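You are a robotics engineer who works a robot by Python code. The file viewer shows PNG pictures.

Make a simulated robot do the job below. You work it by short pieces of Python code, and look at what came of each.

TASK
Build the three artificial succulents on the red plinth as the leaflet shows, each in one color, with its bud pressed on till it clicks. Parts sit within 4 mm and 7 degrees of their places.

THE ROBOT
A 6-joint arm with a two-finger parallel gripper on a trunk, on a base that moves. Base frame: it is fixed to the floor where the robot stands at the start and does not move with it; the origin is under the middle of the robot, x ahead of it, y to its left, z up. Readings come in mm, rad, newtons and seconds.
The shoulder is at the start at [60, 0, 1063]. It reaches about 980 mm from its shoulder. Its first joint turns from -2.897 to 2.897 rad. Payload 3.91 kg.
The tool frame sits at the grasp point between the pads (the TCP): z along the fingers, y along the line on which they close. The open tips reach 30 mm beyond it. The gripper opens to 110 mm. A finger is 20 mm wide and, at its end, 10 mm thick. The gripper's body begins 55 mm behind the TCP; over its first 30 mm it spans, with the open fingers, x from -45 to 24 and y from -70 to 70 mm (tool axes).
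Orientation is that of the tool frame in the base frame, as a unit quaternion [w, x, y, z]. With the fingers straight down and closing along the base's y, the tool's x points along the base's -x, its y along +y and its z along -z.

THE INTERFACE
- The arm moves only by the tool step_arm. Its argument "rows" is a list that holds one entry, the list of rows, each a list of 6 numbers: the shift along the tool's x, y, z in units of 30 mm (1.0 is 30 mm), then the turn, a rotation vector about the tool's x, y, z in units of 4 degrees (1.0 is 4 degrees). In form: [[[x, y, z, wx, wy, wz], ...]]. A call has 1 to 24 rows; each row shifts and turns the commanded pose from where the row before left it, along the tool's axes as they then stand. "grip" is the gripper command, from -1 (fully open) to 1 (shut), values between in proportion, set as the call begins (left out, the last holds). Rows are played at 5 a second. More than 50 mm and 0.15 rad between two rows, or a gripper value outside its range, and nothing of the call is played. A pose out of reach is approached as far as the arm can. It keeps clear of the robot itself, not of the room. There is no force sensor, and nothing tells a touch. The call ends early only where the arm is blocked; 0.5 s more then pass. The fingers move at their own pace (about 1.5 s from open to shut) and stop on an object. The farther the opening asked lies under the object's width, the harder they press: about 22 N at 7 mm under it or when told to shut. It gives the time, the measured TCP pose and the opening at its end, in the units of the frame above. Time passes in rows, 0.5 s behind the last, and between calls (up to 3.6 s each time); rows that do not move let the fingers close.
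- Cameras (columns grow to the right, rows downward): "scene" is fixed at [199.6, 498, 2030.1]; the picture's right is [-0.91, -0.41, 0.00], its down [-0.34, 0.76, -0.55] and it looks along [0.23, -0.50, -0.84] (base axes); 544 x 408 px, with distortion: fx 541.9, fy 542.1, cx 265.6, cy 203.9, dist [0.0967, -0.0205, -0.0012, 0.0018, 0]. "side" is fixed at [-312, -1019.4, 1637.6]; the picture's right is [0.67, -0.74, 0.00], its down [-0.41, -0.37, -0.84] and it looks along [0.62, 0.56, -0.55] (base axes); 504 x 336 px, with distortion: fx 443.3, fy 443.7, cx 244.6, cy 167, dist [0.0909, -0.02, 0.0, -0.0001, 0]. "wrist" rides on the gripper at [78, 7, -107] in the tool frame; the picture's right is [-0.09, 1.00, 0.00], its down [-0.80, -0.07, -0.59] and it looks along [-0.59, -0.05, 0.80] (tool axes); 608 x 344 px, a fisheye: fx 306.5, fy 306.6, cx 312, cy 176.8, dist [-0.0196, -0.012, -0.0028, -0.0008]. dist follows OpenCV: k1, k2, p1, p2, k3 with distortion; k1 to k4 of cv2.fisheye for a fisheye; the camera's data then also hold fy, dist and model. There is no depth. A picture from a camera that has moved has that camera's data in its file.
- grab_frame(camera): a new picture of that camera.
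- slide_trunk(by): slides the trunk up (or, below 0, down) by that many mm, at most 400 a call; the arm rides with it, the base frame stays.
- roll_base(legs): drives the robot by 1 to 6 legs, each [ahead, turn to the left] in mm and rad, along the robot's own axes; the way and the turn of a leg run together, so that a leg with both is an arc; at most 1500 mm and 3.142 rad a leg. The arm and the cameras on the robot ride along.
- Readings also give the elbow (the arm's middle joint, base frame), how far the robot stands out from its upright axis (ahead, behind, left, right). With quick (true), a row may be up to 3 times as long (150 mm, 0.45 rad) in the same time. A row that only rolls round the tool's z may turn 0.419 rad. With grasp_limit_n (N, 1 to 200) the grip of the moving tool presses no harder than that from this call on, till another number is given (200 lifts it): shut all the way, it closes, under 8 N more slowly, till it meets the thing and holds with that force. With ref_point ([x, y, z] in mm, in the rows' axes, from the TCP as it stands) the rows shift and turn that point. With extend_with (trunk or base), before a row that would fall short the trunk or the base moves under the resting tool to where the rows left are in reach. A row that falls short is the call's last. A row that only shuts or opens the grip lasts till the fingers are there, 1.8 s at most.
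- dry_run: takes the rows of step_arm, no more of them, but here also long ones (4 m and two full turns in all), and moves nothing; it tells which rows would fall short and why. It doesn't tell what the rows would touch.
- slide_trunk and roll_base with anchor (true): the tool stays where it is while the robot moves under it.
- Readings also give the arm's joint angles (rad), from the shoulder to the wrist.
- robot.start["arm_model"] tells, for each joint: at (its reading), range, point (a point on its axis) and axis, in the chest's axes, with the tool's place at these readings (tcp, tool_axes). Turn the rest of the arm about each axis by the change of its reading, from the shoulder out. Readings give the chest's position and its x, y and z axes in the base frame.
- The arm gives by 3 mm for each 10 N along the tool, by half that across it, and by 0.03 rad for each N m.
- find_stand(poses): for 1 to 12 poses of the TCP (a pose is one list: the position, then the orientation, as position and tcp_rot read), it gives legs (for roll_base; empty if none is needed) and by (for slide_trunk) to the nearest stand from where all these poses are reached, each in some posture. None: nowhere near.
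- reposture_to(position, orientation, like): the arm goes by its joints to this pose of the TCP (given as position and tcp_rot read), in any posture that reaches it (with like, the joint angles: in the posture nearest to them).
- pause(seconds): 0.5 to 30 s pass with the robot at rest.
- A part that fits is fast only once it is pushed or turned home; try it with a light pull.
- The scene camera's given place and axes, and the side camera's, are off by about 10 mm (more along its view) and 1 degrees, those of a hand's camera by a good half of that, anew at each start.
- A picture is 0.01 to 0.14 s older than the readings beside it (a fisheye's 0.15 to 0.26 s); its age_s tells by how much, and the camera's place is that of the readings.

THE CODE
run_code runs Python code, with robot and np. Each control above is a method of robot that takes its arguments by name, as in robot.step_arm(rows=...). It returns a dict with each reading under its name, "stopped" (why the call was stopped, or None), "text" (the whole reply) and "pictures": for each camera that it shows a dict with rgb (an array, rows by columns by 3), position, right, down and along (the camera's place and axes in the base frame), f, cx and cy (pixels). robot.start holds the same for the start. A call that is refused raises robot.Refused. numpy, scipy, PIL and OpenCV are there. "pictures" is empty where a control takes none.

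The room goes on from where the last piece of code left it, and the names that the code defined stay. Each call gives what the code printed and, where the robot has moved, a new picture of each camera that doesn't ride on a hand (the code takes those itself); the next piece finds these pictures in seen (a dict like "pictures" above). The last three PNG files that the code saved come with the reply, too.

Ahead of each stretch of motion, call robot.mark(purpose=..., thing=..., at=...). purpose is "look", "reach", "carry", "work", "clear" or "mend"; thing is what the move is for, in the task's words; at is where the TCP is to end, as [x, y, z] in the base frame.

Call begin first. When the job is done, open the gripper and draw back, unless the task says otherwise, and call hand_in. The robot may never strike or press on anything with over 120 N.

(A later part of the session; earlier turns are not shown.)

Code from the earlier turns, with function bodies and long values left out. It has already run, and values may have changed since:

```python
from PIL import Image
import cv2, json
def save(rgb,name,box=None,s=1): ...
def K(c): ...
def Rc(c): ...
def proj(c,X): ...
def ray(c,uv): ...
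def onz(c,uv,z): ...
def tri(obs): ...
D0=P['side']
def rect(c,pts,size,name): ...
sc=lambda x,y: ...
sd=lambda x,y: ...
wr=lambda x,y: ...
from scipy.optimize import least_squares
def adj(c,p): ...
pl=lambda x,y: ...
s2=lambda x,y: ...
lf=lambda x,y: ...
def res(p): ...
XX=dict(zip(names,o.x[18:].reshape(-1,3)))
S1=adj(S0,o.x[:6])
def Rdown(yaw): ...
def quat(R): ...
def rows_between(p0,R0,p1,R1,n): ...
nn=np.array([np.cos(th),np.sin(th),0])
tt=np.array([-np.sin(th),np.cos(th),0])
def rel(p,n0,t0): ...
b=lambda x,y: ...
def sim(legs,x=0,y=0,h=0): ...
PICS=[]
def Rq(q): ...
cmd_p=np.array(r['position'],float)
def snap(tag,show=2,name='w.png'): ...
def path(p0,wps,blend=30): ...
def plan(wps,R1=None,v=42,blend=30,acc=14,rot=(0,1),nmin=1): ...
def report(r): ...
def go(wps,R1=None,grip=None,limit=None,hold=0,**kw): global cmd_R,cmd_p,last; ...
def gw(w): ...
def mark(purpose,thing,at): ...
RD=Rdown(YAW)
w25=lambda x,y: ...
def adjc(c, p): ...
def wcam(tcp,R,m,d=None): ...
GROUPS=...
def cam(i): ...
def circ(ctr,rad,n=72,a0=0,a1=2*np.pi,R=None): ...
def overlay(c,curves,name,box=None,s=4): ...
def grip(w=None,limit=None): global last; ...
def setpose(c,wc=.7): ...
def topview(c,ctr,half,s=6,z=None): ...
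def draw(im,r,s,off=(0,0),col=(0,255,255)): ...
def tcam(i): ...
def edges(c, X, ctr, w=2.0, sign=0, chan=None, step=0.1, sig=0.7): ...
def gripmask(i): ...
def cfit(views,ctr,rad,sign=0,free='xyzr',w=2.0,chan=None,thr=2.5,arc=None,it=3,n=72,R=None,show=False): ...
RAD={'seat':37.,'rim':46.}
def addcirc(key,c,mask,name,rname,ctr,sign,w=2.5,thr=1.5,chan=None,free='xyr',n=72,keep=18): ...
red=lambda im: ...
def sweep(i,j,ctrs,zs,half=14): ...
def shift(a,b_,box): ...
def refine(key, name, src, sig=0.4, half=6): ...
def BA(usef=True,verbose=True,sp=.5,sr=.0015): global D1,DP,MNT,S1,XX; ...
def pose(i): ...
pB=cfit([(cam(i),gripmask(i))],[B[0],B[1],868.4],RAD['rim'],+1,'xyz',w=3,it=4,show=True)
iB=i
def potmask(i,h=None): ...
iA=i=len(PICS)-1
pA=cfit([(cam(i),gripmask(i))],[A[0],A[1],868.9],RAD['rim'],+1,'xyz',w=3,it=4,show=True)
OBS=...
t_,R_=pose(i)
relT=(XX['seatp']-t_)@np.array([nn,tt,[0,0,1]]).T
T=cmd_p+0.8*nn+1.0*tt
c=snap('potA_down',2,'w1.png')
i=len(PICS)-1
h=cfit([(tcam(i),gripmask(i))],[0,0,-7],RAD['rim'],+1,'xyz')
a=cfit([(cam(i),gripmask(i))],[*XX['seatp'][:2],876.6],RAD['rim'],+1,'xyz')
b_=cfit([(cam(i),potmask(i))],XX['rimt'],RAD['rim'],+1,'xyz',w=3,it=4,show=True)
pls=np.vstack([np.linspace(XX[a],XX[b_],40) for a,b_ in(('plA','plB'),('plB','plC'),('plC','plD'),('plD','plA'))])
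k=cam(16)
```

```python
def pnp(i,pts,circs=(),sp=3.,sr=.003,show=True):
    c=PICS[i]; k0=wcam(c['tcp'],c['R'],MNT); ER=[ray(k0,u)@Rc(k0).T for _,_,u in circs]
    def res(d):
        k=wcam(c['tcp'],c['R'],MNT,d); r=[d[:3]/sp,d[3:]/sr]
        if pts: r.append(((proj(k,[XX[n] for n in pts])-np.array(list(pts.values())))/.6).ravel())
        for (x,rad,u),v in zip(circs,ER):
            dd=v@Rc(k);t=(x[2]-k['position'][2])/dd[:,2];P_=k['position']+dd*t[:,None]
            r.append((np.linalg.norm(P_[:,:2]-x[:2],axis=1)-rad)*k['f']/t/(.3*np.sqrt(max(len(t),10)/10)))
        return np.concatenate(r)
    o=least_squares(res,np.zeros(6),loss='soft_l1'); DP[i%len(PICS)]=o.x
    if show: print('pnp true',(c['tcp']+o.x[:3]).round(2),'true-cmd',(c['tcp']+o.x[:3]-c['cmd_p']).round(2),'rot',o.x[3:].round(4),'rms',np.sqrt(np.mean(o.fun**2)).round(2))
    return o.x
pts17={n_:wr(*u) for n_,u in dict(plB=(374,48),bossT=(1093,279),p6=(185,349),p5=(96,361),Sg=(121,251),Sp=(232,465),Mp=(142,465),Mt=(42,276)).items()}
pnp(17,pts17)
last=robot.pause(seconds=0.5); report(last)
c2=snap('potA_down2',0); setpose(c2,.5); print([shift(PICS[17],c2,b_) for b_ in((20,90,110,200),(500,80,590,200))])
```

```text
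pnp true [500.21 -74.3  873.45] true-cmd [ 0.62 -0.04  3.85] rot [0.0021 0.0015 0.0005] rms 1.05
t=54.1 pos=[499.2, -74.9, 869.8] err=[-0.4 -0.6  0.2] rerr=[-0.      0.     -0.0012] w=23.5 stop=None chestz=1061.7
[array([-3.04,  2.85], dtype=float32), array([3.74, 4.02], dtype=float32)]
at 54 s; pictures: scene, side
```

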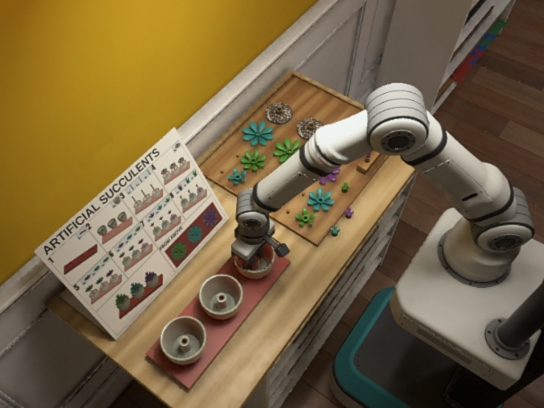

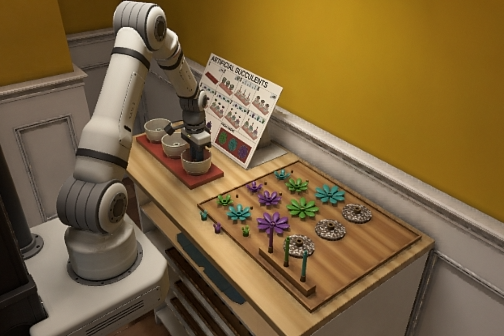

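```python
i=len(PICS)-1
a=cfit([(cam(i),gripmask(i))],[*XX['seatp'][:2],876.6],RAD['rim'],+1,'xyz');b_=cfit([(cam(i),potmask(i))],XX['rimt'],RAD['rim'],+1,'xyz',w=3,it=4,show=True)
print(a.round(2),b_.round(2),(b_-a)[:3]@np.array([nn,tt,[0,0,1]]).T)
def look(tag,show=2.5,name='w.png'):
    global last
    last=robot.pause(seconds=0.5)
    c=snap(tag,show,name); setpose(c,.5); return len(PICS)-1
print((XX['seatg']-XX['seatp'])@np.array([nn,tt,[0,0,1]]).T)
```

```text
n [47] med 0.07
[498.05 -74.26 876.78  46.1 ] [521.28  54.25 876.02  46.1 ] [ -1.07525137 130.58945534  -0.76347587]
[ -0.74602798 260.34482336   0.14843557]
at 54 s; pictures: none, as the robot has not moved
```

```python
addcirc(i,cam(i),gripmask(i),'rimp','rim',a[:3],+1,free='xyz'); addcirc(i,cam(i),potmask(i),'rimt','rim',b_[:3],+1,free='xyz'); DP.pop(17,None)
p=cmd_p.copy()
mark('clear','pot',[p[0],p[1],925])
grip(34)
G=np.array([345.7,-568.2,965])
mark('reach','green stem',[G[0],G[1],895])
go([[p[0],p[1],965],G],RD,v=48,acc=16,blend=50)
i=look('stg_hover')
k=cam(i)
cur=[]
for s in 'gpt':
    x,y,z=XX['st'+s]; cur+=[np.vstack([circ([x,y,z],3.2,16),circ([x,y,z-9],5,24),circ([x,y,838],6,24),circ([x,y,822],6,24)])]
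overlay(k,cur,'a.png',(190,30,450,190),5)
```

```text
18 rimp [498.07 -74.26 876.75  46.1 ] 45
18 rimt [521.29  54.27 876.01  46.1 ] 47
t=54.7 pos=[501.0, -75.1, 866.8] err=[ 1.4 -0.8 -2.8] rerr=[-0.      0.     -0.0012] w=33.5 stop=None chestz=1061.6
t=58.1 pos=[344.3, -567.7, 963.7] err=[-1.4  0.5 -1.3] rerr=[ 0.004  -0.0004  0.0008] w=33.5 stop=None chestz=1061.7
at 59 s; pictures: scene, side, w.png, a.png
```

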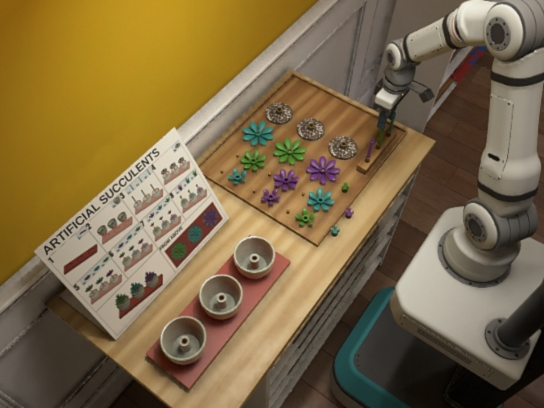

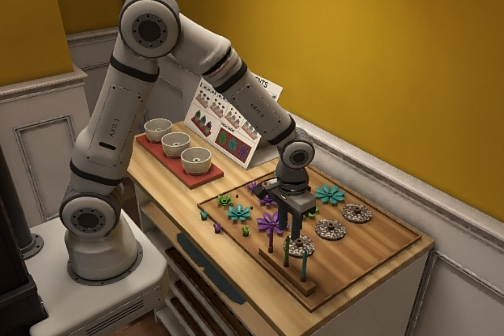

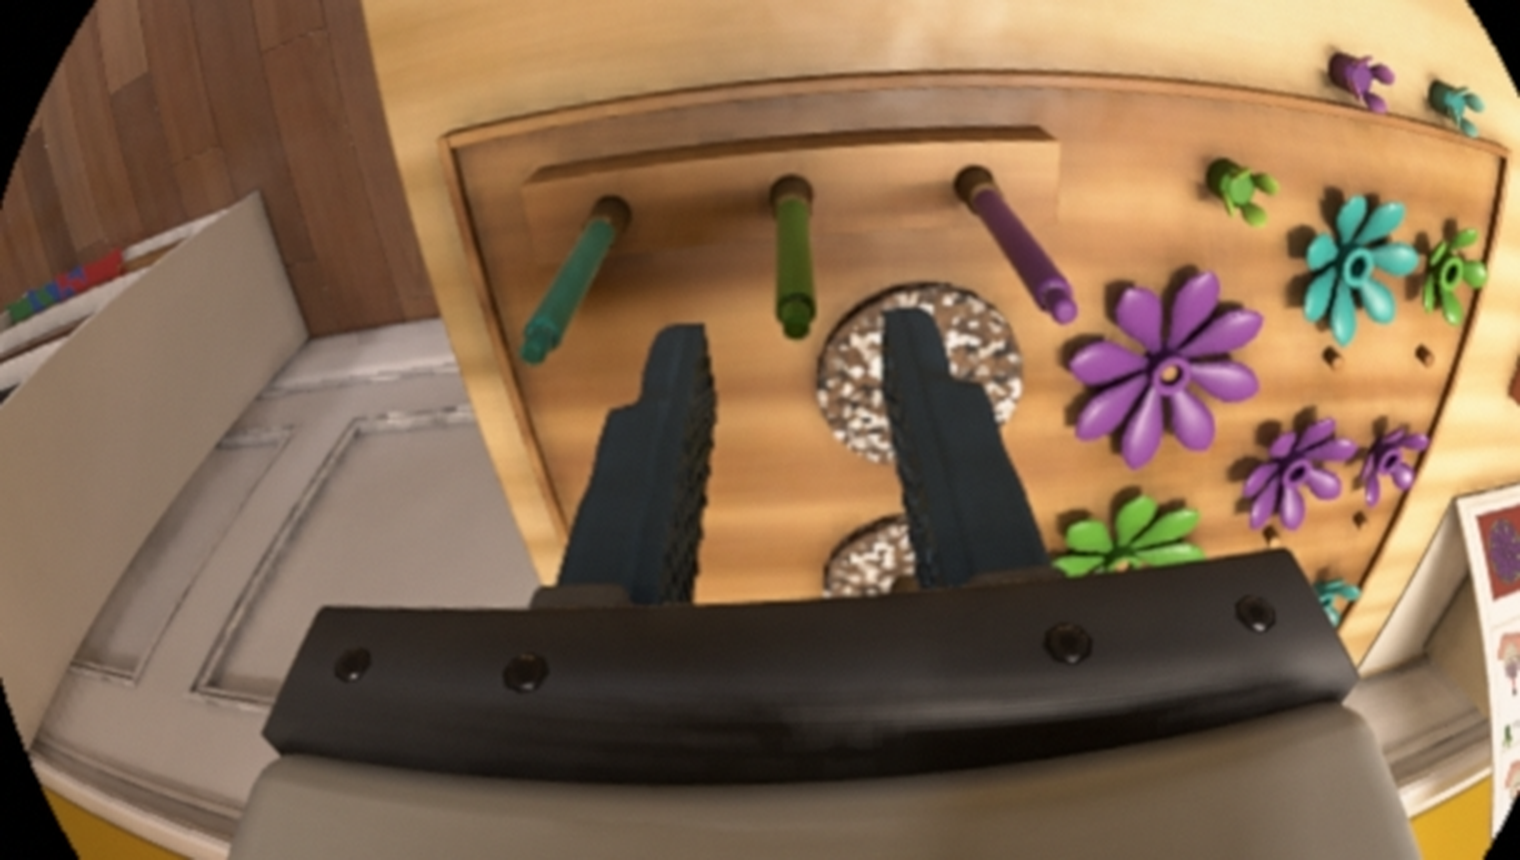

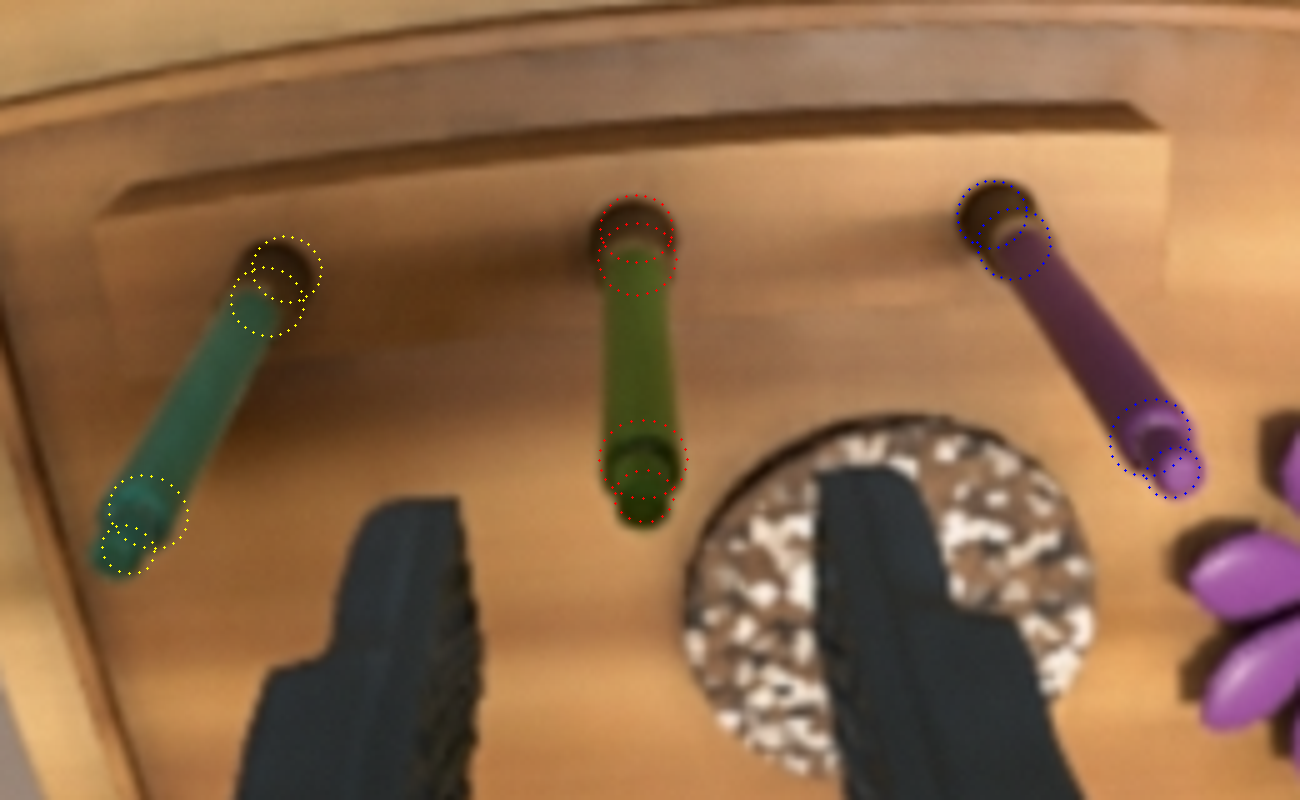

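```python
iS=i
a5=lambda x,y:(190+x/5-.5,30+y/5-.5)
for n_,u in dict(stg=(643,504),stt=(120,556),stp=(1181,471)).items(): OBS.append((iS,n_,a5(*u),.4))
for n_,u in dict(Lp=(1170,374),Mt=(1357,268),Sg=(1453,273),Mp=(1297,473),Sp=(1392,461),p5=(1335,360),p6=(1428,357),tray1=(1511,150),tray2=(440,135)).items(): OBS.append((iS,n_,w25(*u),.6))
OBS[:]=[o for o in OBS if not(o[1] in('stp','stg','stt') and o[0] in('D','W0'))]
OBS.append((3,'stg',(420+1185/7-.5,275/7-.5),.7))
# stale pictures get loose poses
def BA(usef=True,verbose=True,sp=.7,sr=.0015,_f=BA):
    return _f(usef,verbose,sp,sr)
BA(verbose=False)
for n_ in('stg','stt','stp','sbg','sbt','sbp'): print(n_,XX[n_].round(1))
t_,R_=pose(iS); print('true-cmd',(t_-cmd_p).round(2))
T=XX['stg']*.7+XX['sbg']*.3-(t_-cmd_p); print(T)
go([[T[0],T[1],935],[T[0],T[1],895]],RD,v=20,acc=10,blend=15,grip=gw(26))
grip()
i=look('stg_grip')
overlay(tcam(i),[np.vstack([circ([0,0,-24],3.2,16),circ([0,0,-16],4.7,24),circ([0,0,57],6,24),circ([0,0,73],6,24)])],'a.png',(270,70,370,250),6)
```

```text
rms 0.44 mount [-1.1434 -2.768   4.2916  0.0039 -0.0002  0.0017] +- [0.4472 0.2822 0.5635 0.001  0.0012 0.001 ] {'seat': 37.32, 'rim': 46.14}
stg [ 346.  -567.7  920.1]
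stt [ 335.2 -626.2  920. ]
stp [ 357.2 -508.9  919.8]
sbg [ 345.3 -569.4  827.5]
sbt [ 333.6 -628.3  827.9]
sbp [ 356.4 -509.4  827.5]
true-cmd [ 0.32  0.24 -1.65]
[ 345.4576216  -568.469821    893.94295581]
t=60.0 pos=[346.9, -569.7, 893.8] err=[ 1.4 -1.2 -1.2] rerr=[ 0.002  -0.0002 -0.0032] w=25.7 stop=None chestz=1061.7
t=60.8 pos=[347.1, -569.3, 894.3] err=[ 1.6 -0.8 -0.7] rerr=[ 0.0018 -0.0022 -0.0012] w=8.7 stop=None chestz=1061.7
at 61 s; pictures: scene, side, w.png, a.png
```

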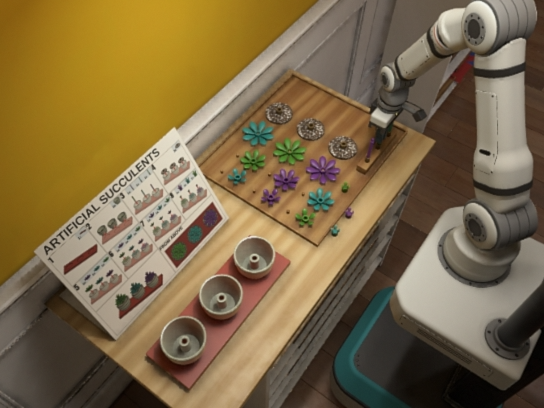

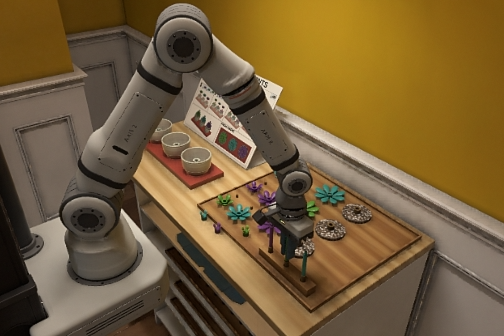

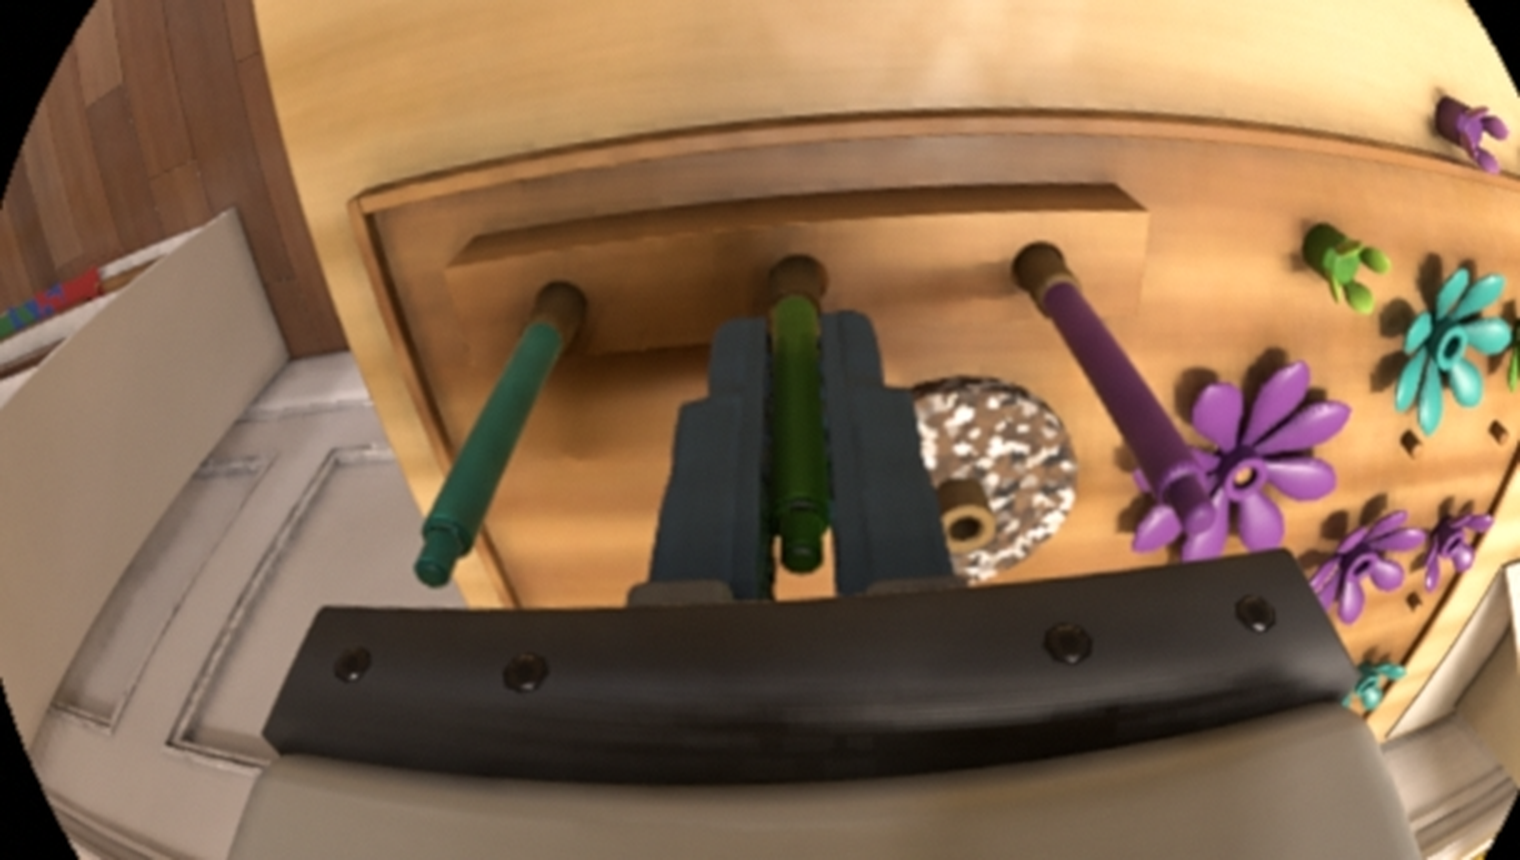

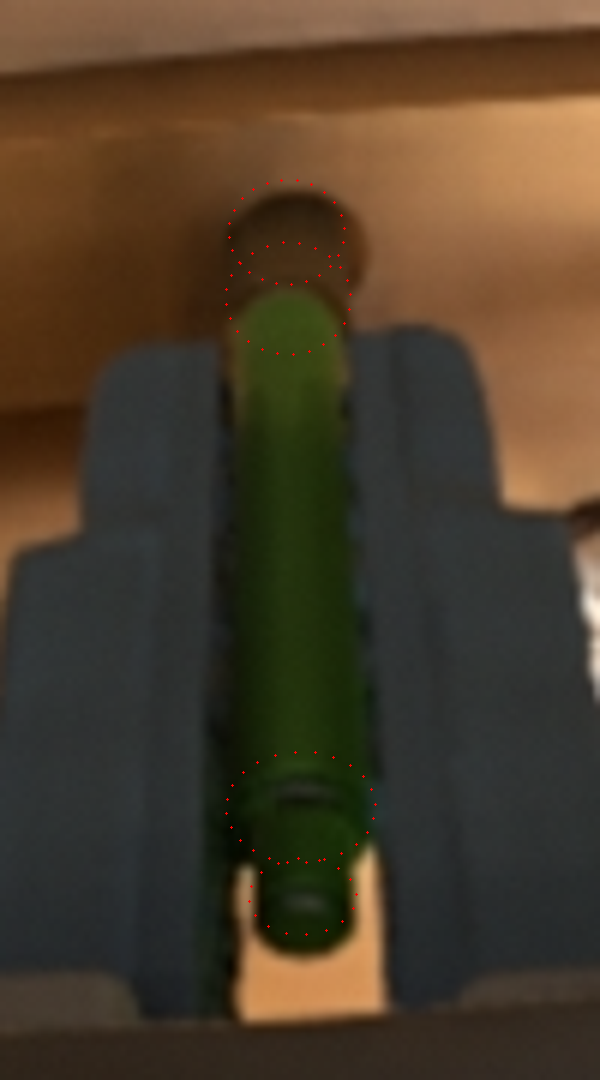

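```python
iSg=i
mark('carry','green stem',[XX['rimg'][0],XX['rimg'][1],910])
p=cmd_p.copy(); Tg=XX['bossG']
go([[p[0],p[1],1035],[Tg[0],Tg[1],1035]],RD,v=49,acc=16,blend=55)
i=look('stg_high'); iL1=i
S1['rgb']=seen['scene']['rgb']
```

```text
t=65.9 pos=[544.3, 183.6, 1033.0] err=[-1.4  1.8 -2. ] rerr=[-0.      0.     -0.0034] w=8.8 stop=None chestz=1061.7
at 66 s; pictures: scene, side, w.png
```

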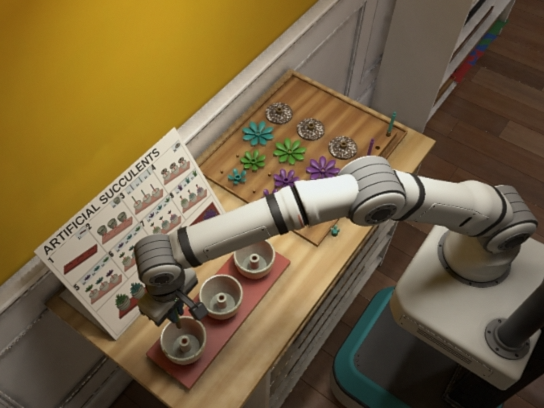

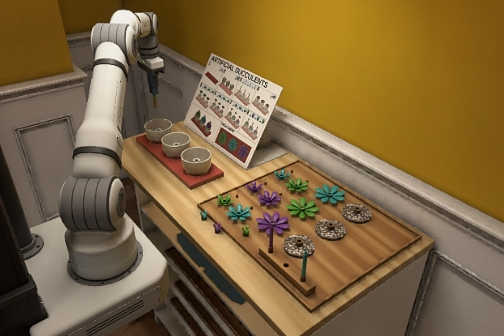

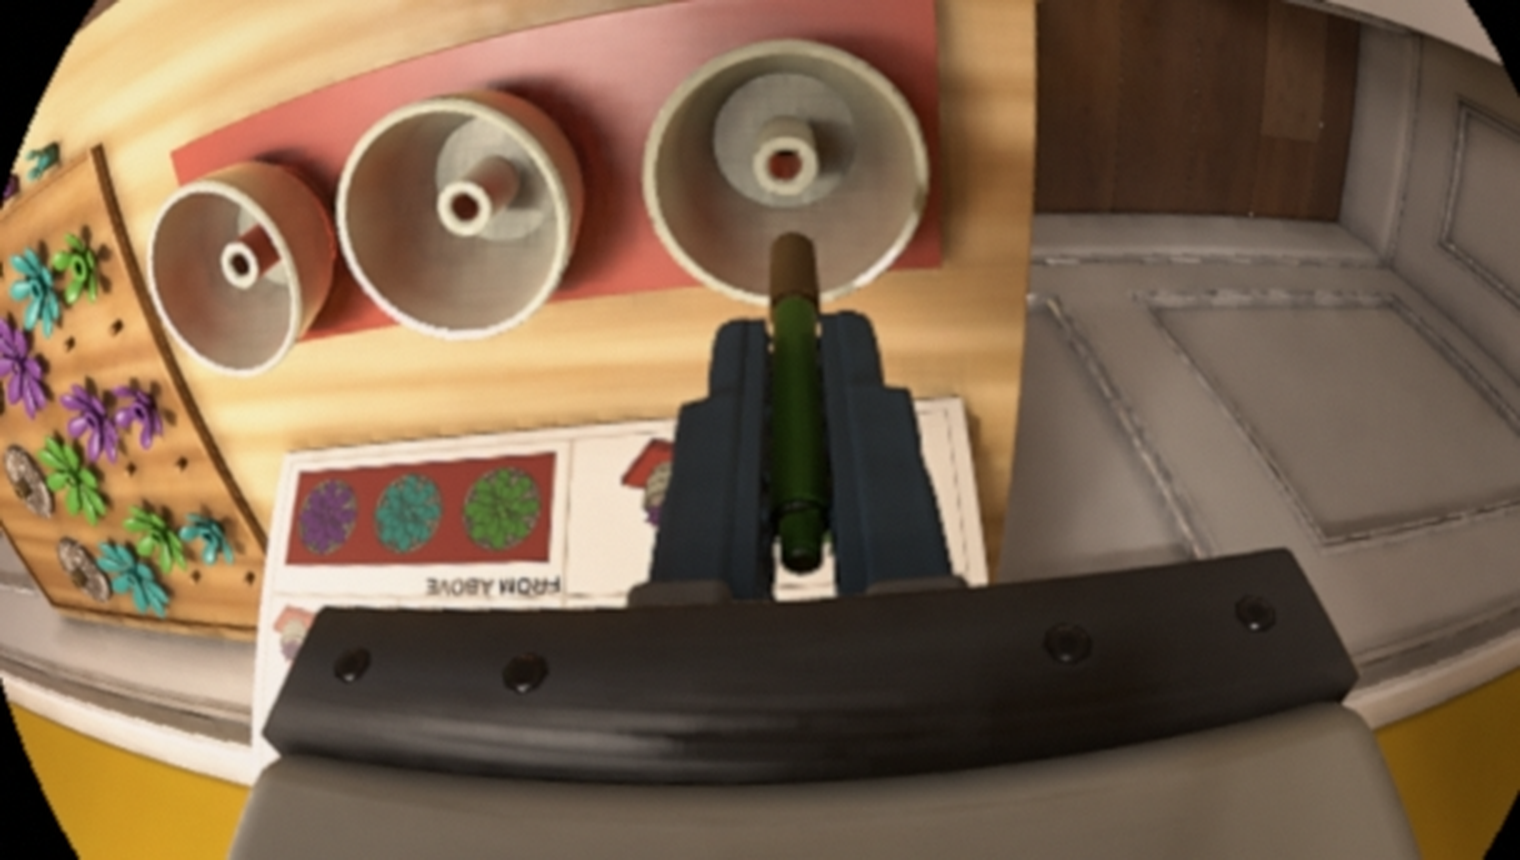

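```python
i=iL1;k=cam(i)
for s in 'gtp': addcirc(i,k,None,'rim'+s,'rim',XX['rim'+s],+1,free='xyz',w=2.5)
for n_,u in dict(bossG=(786,164),bossT=(464,207),bossP=(241,265),plB=(171,152),plD=(940,267),lfBR=(287,452),lfBL=(962,398),p6=(114,328),p4=(181,465)).items(): OBS.append((i,n_,w25(*u),.5))
OBS+=[(5,'lfBL',w25(1424,411),.6),(12,'lfBL',w25(1254,486),.6),(16,'lfBL',w25(1428,466),.6),(18,'bossP',wr(638,316),.6)]
GROUPS.append(['bossG','bossT','bossP'])
for n_,u in dict(stt=(432,571),stp=(1200,521),Lp=(1245,476),dC=(967,527),Mt=(1450,349),Mp=(1362,567),p5=(1414,446),p6=(1501,433),rk1=(447,266),rk2=(1147,211),tray2=(349,202)).items(): OBS.append((iSg,n_,w25(*u),.5))
OBS+=[(iS,'rk1',a5(97,217),.5),(iS,'rk2',a5(1169,131),.5),(1,'rk1',w25(651,31),.7),(1,'rk2',w25(1072,15),.7),('S','rk2',sc(872,583),.7),('D','rk1',(255+626/12-.5,215+905/12-.5),.5),('D','rk2',(255+50/12-.5,215+395/12-.5),.5)]
GROUPS.append(['rk1','rk2'])
BA(verbose=False)
for n_ in('rk1','rk2','stt','stp','bossG','bossT','bossP','rimg','rimt','rimp','lfBL','lfBR'): print(n_,XX[n_].round(1))
for j in (iS,iSg,iL1): print(j,(pose(j)[0]-PICS[j]['cmd_p']).round(2),DP[j][3:].round(4))
def leaf(c,u0,u1,v0,v1,s):
    O=XX['lfBL'];ex=XX['lfBR']-O;ex/=np.linalg.norm(ex);ey=(XX['lfTL']+XX['lfTR']-XX['lfBL']-XX['lfBR'])/2;ey-=ex*(ey@ex);ey/=np.linalg.norm(ey)
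    U,V_=np.meshgrid(np.arange(u0,u1,1/s),np.arange(v1,v0,-1/s)); u=proj(c,O+U.reshape(-1,1)*ex+V_.reshape(-1,1)*ey).astype(np.float32)
    return cv2.remap(c['rgb'].astype(np.uint8),u[:,0].reshape(U.shape),u[:,1].reshape(U.shape),cv2.INTER_LANCZOS4)
Image.fromarray(np.vstack([leaf(cam(j),215,410,10,80,7) for j in(iL1,5,8)])).save('a.png')
overlay(tcam(i),[np.vstack([circ([0,0,-26],3.,16),circ([0,0,-17],4.5,24),circ([0,0,52],6,24),circ([0,0,90],6,24)])],'b.png',(280,50,360,240),7)
print(shift(PICS[iSg],PICS[i],(308,195,332,232)),shift(PICS[iSg],PICS[i],(309,112,327,128)))
save(seen['side']['rgb'],'c.png',(130,50,190,150),10)
```

```text
21 rimg [546.58 179.99 875.72  46.14] 66
21 rimt [521.62  51.51 875.34  46.14] 72
21 rimp [498.6  -78.35 874.85  46.14] 71
rms 0.45 mount [-1.1798 -2.7462  4.2624  0.004   0.0001  0.0017] +- [0.4452 0.2748 0.563  0.0009 0.0011 0.0009] {'seat': 37.29, 'rim': 46.04}
rk1 [ 315.4 -653.5  824.1]
rk2 [ 349.2 -476.6  824. ]
stt [ 335.1 -626.2  920.3]
stp [ 357.3 -508.8  920.3]
bossG [545.6 181.5 855.7]
bossT [521.2  53.8 855.8]
bossP [498.4 -74.3 855.7]
rimg [546.1 181.7 876.6]
rimt [521.3  53.9 876.8]
rimp [498.3 -74.4 877.1]
lfBL [705.8 234.4 801.5]
lfBR [ 627.6 -178.8  802.6]
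19 [ 0.41  0.26 -1.21] [-0.0005 -0.0006 -0.    ]
20 [ 0.62 -0.58 -0.83] [ 0.0015  0.0001 -0.0011]
21 [-0.9   2.27 -0.67] [ 0.0004 -0.0001  0.0008]
Traceback (most recent call last):
  File "code39", line 19, in <module>
    print(shift(PICS[iSg],PICS[i],(308,195,332,232)),shift(PICS[iSg],PICS[i],(309,112,327,128)))
                                                     ~~~~~^^^^^^^^^^^^^^^^^^^^^^^^^^^^^^^^^^^^^
  File "code23", line 4, in shift
    Wm=np.eye(2,3,dtype=np.float32); cc,Wm=cv2.findTransformECC(f(a),f(b_),Wm,cv2.MOTION_TRANSLATION,(3,100,1e-6),None,3); return Wm[:,2].round(2)
                                           ~~~~~~~~~~~~~~~~~~~~^^^^^^^^^^^^^^^^^^^^^^^^^^^^^^^^^^^^^^^^^^^^^^^^^^^^^^^^^^
cv2.error: OpenCV(4.12.0) /io/opencv/modules/video/src/ecc.cpp:589: error: (-7:Iterations do not converge) The algorithm stopped before its convergence. The correlation is going to be minimized. Images may be uncorrelated or non-overlapped in function 'findTransformECC'
at 66 s; pictures: a.png, b.png
```

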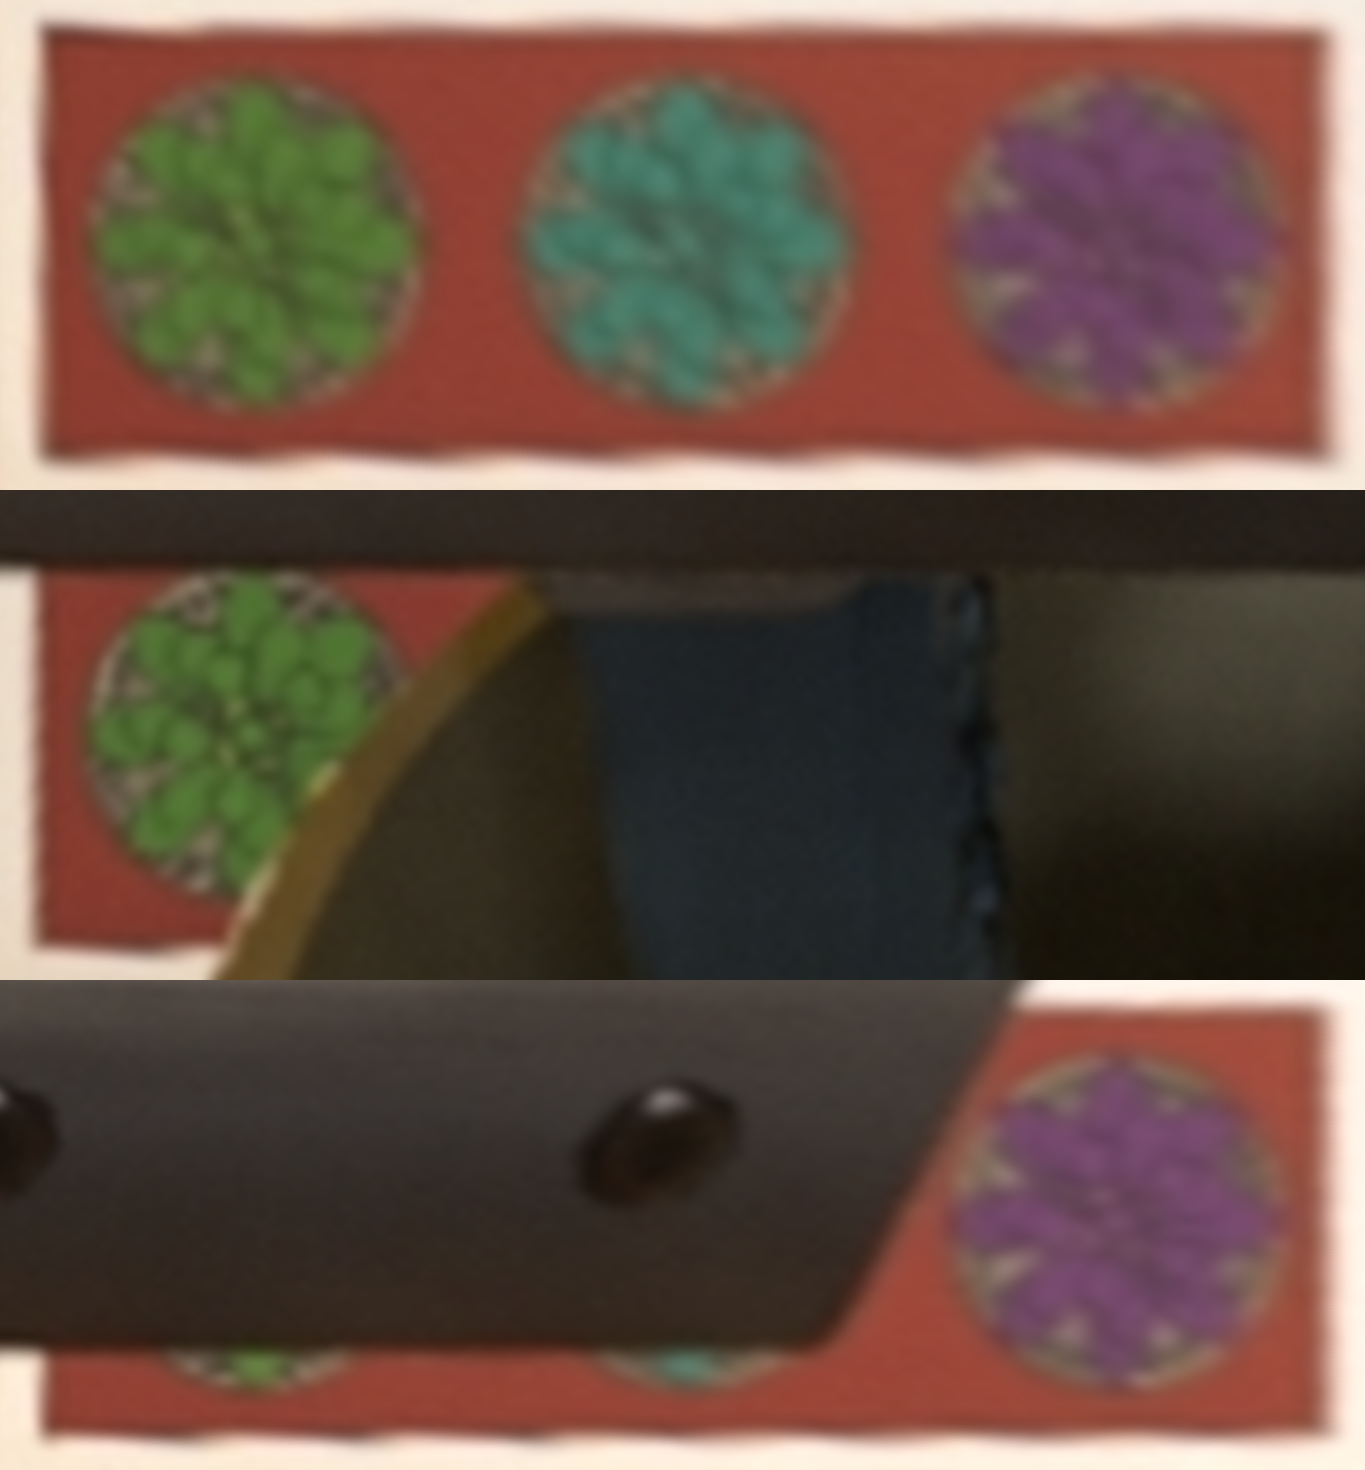

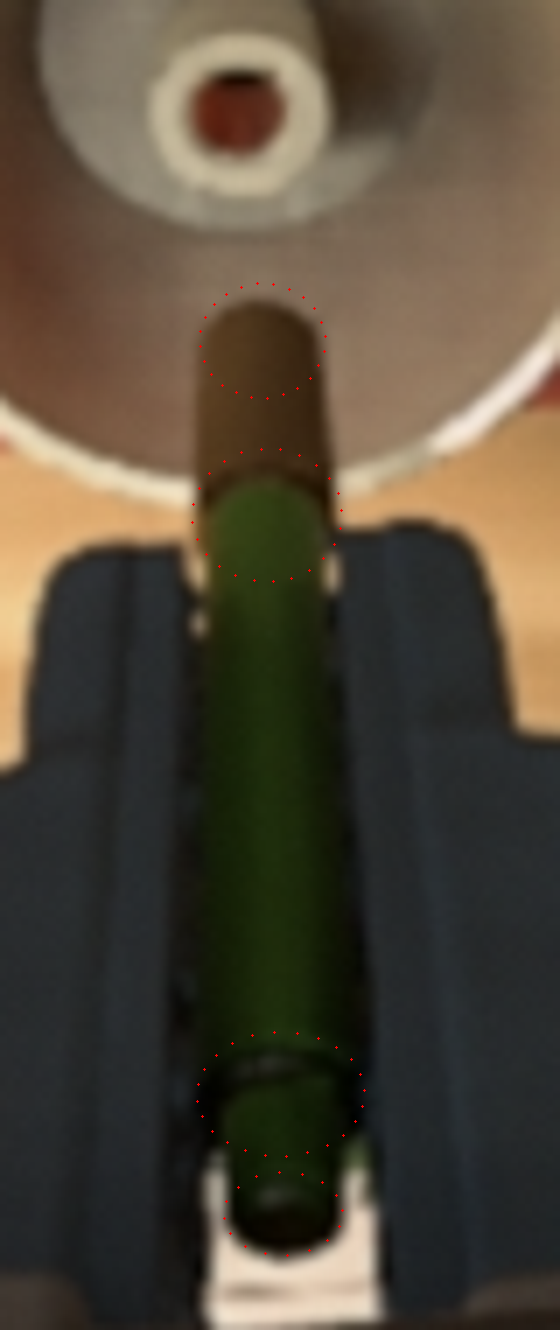

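```python
AX={s:(XX['rim'+s]*.5+XX['boss'+s.upper()]*.5)*[1,1,0] for s in 'gtp'}
bias=pose(iL1)[0]-cmd_p
T=AX['g']-0.5*nn+0.3*tt-bias*[1,1,0]
go([[T[0],T[1],1000],[T[0],T[1],953]],RD,v=24,acc=10,blend=15)
i=look('stg_over',0)
def rimtool(i,z0):
    return cfit([(tcam(i),gripmask(i))],[0,0,z0],RAD['rim'],+1,'xyz',w=3,it=4,show=True)[:3]
rt=rimtool(i,953-876.7); print('rim in tool',rt.round(2))
bt=cfit([(tcam(i),None)],rt+[0,0,21],12,-1,'xyr',w=1.5,thr=1.5,arc=(-2.2,2.2),show=True); print('boss',bt.round(2))
overlay(tcam(i),[np.vstack([circ([-.5,-.3,87.7],6,24)]),np.vstack([circ(rt+[0,0,21],12,40),circ(rt+[0,0,21],6.5,24)])],'b.png',(285,65,350,135),14)
save(PICS[i]['rgb'],'w.png',None,2)
```

```text
t=68.1 pos=[547.2, 179.5, 949.9] err=[ 0.9 -0.2 -3.1] rerr=[ 0.0018 -0.0022 -0.0034] w=8.8 stop=None chestz=1061.7
n [49] med 0.07
rim in tool [ 2.15  1.78 73.77]
n [61] med 0.12
boss [ 2.31  1.53 94.77 11.43]
at 69 s; pictures: scene, side, b.png, w.png
```

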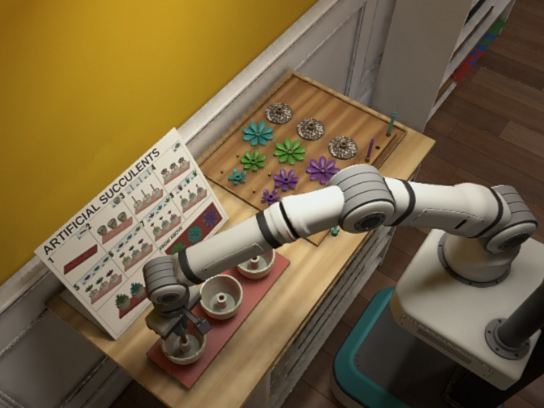

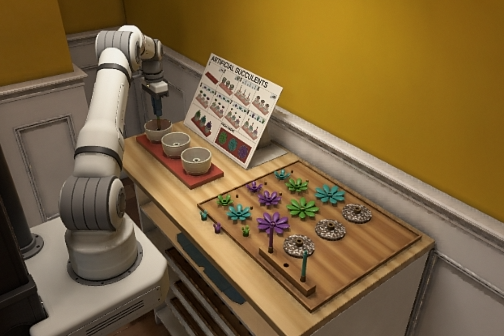

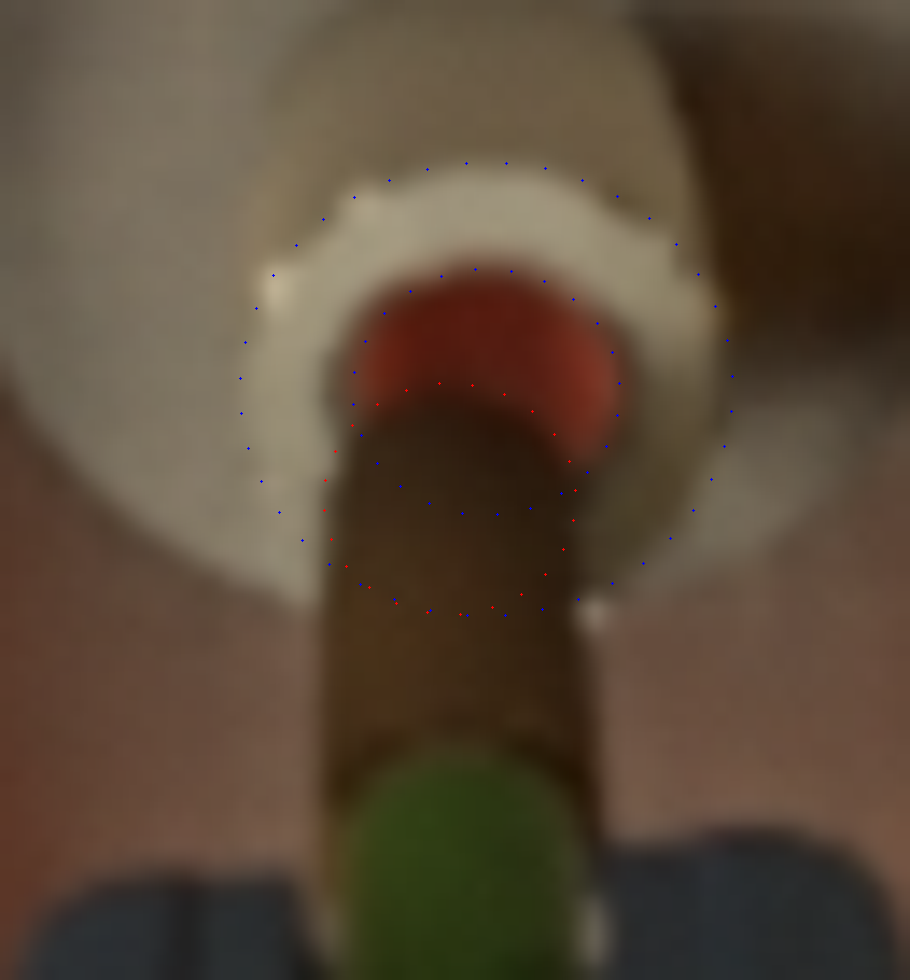

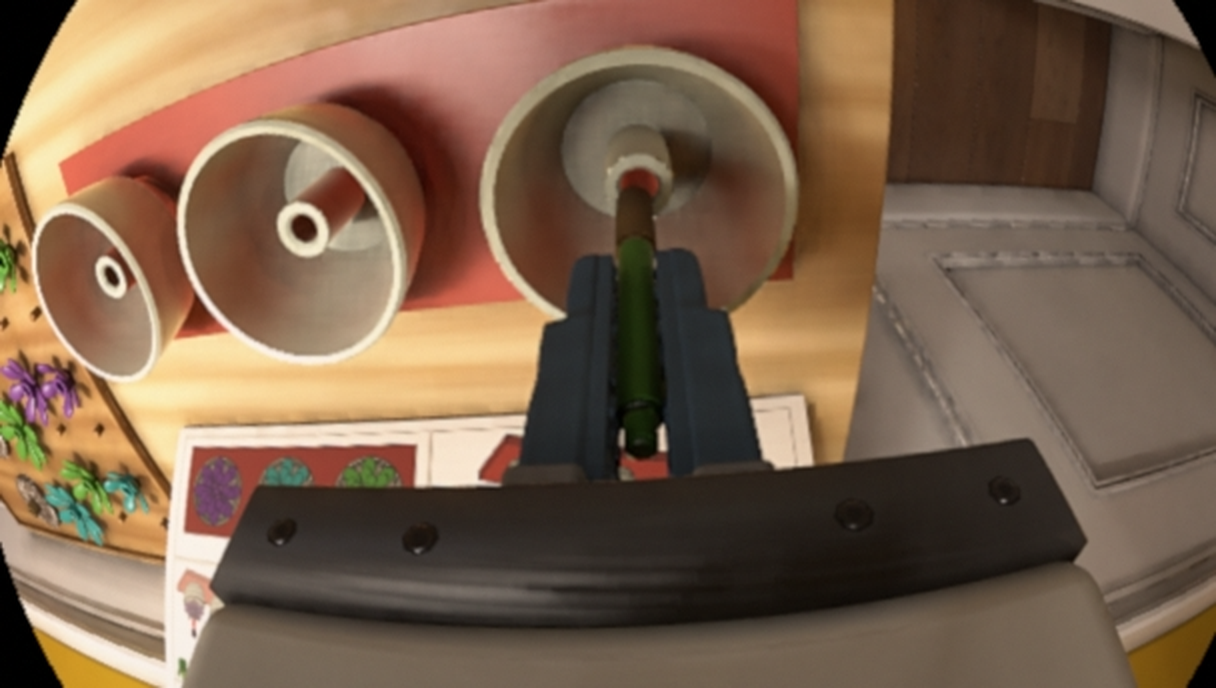

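```python
T=cmd_p-2.7*nn+2.0*tt
go([[T[0],T[1],949.5]],RD,v=4,acc=4)
i=look('stg_over2',0)
rt=rimtool(i,947-876.7); print('rim in tool',rt.round(2),last['position'])
bt=cfit([(tcam(i),None)],rt+[0,0,21],12,-1,'xyr',w=1.5,thr=1.5,arc=(-2.2,2.2),show=True); print('boss',bt.round(2))
overlay(tcam(i),[np.vstack([circ([-.5,-.3,87.7],6,24)]),np.vstack([circ(rt+[0,0,21],12,40),circ(rt+[0,0,21],6.5,24)])],'b.png',(285,65,350,135),14)
```

```text
t=69.4 pos=[544.0, 182.0, 946.0] err=[-0.1 -0.2 -3.5] rerr=[-0.      0.     -0.0034] w=8.8 stop=None chestz=1061.7
n [46] med 0.05
rim in tool [-1.    0.1  70.54] [544.1, 182.0, 946.2]
n [53] med 0.11
boss [-1.   -0.44 91.54 11.37]
at 70 s; pictures: scene, side, b.png
```

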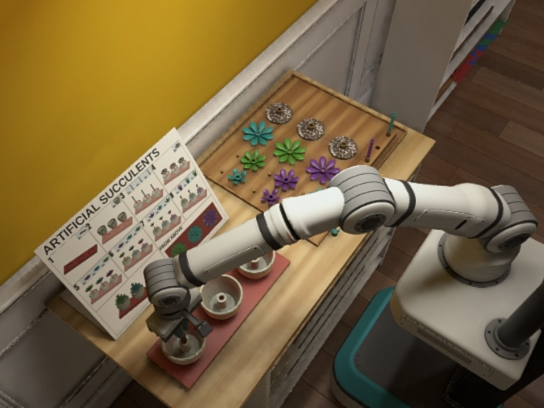

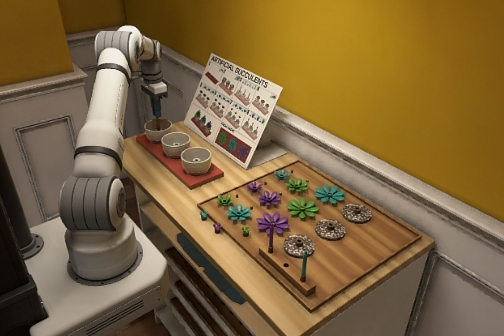

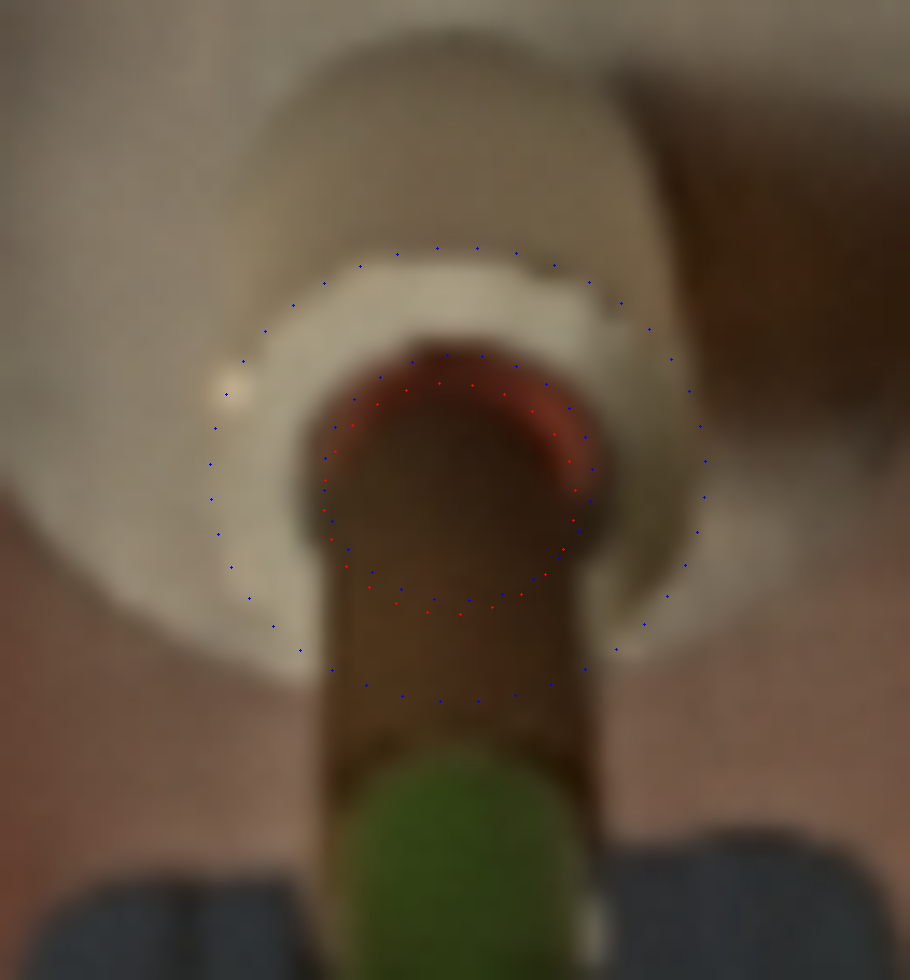

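```python
T=cmd_p+0.3*nn
go([[T[0],T[1],906.3]],RD,v=9,acc=4)
i=look('stg_in',2)
rt=rimtool(i,905-876.7); print('rim in tool',rt.round(2),last['position'])
print(shift(PICS[i-1],PICS[i],(308,195,332,225)))
overlay(tcam(i),[np.vstack([circ([-.5,-.3,49.5],6,24),circ([-.5,0,-26],3,24)]),np.vstack([circ(rt+[0,0,21],12,40),circ(rt+[0,0,21],6.5,24)])],'b.png',(280,90,360,240),8)
```

```text
t=71.7 pos=[544.9, 181.2, 903.8] err=[ 0.6 -0.9 -2.5] rerr=[-0.      0.     -0.0034] w=8.8 stop=None chestz=1061.7
n [48] med 0.05
rim in tool [-0.32  0.26 27.89] [544.9, 181.1, 903.9]
[0.08 0.1 ]
at 72 s; pictures: scene, side, w.png, b.png
```

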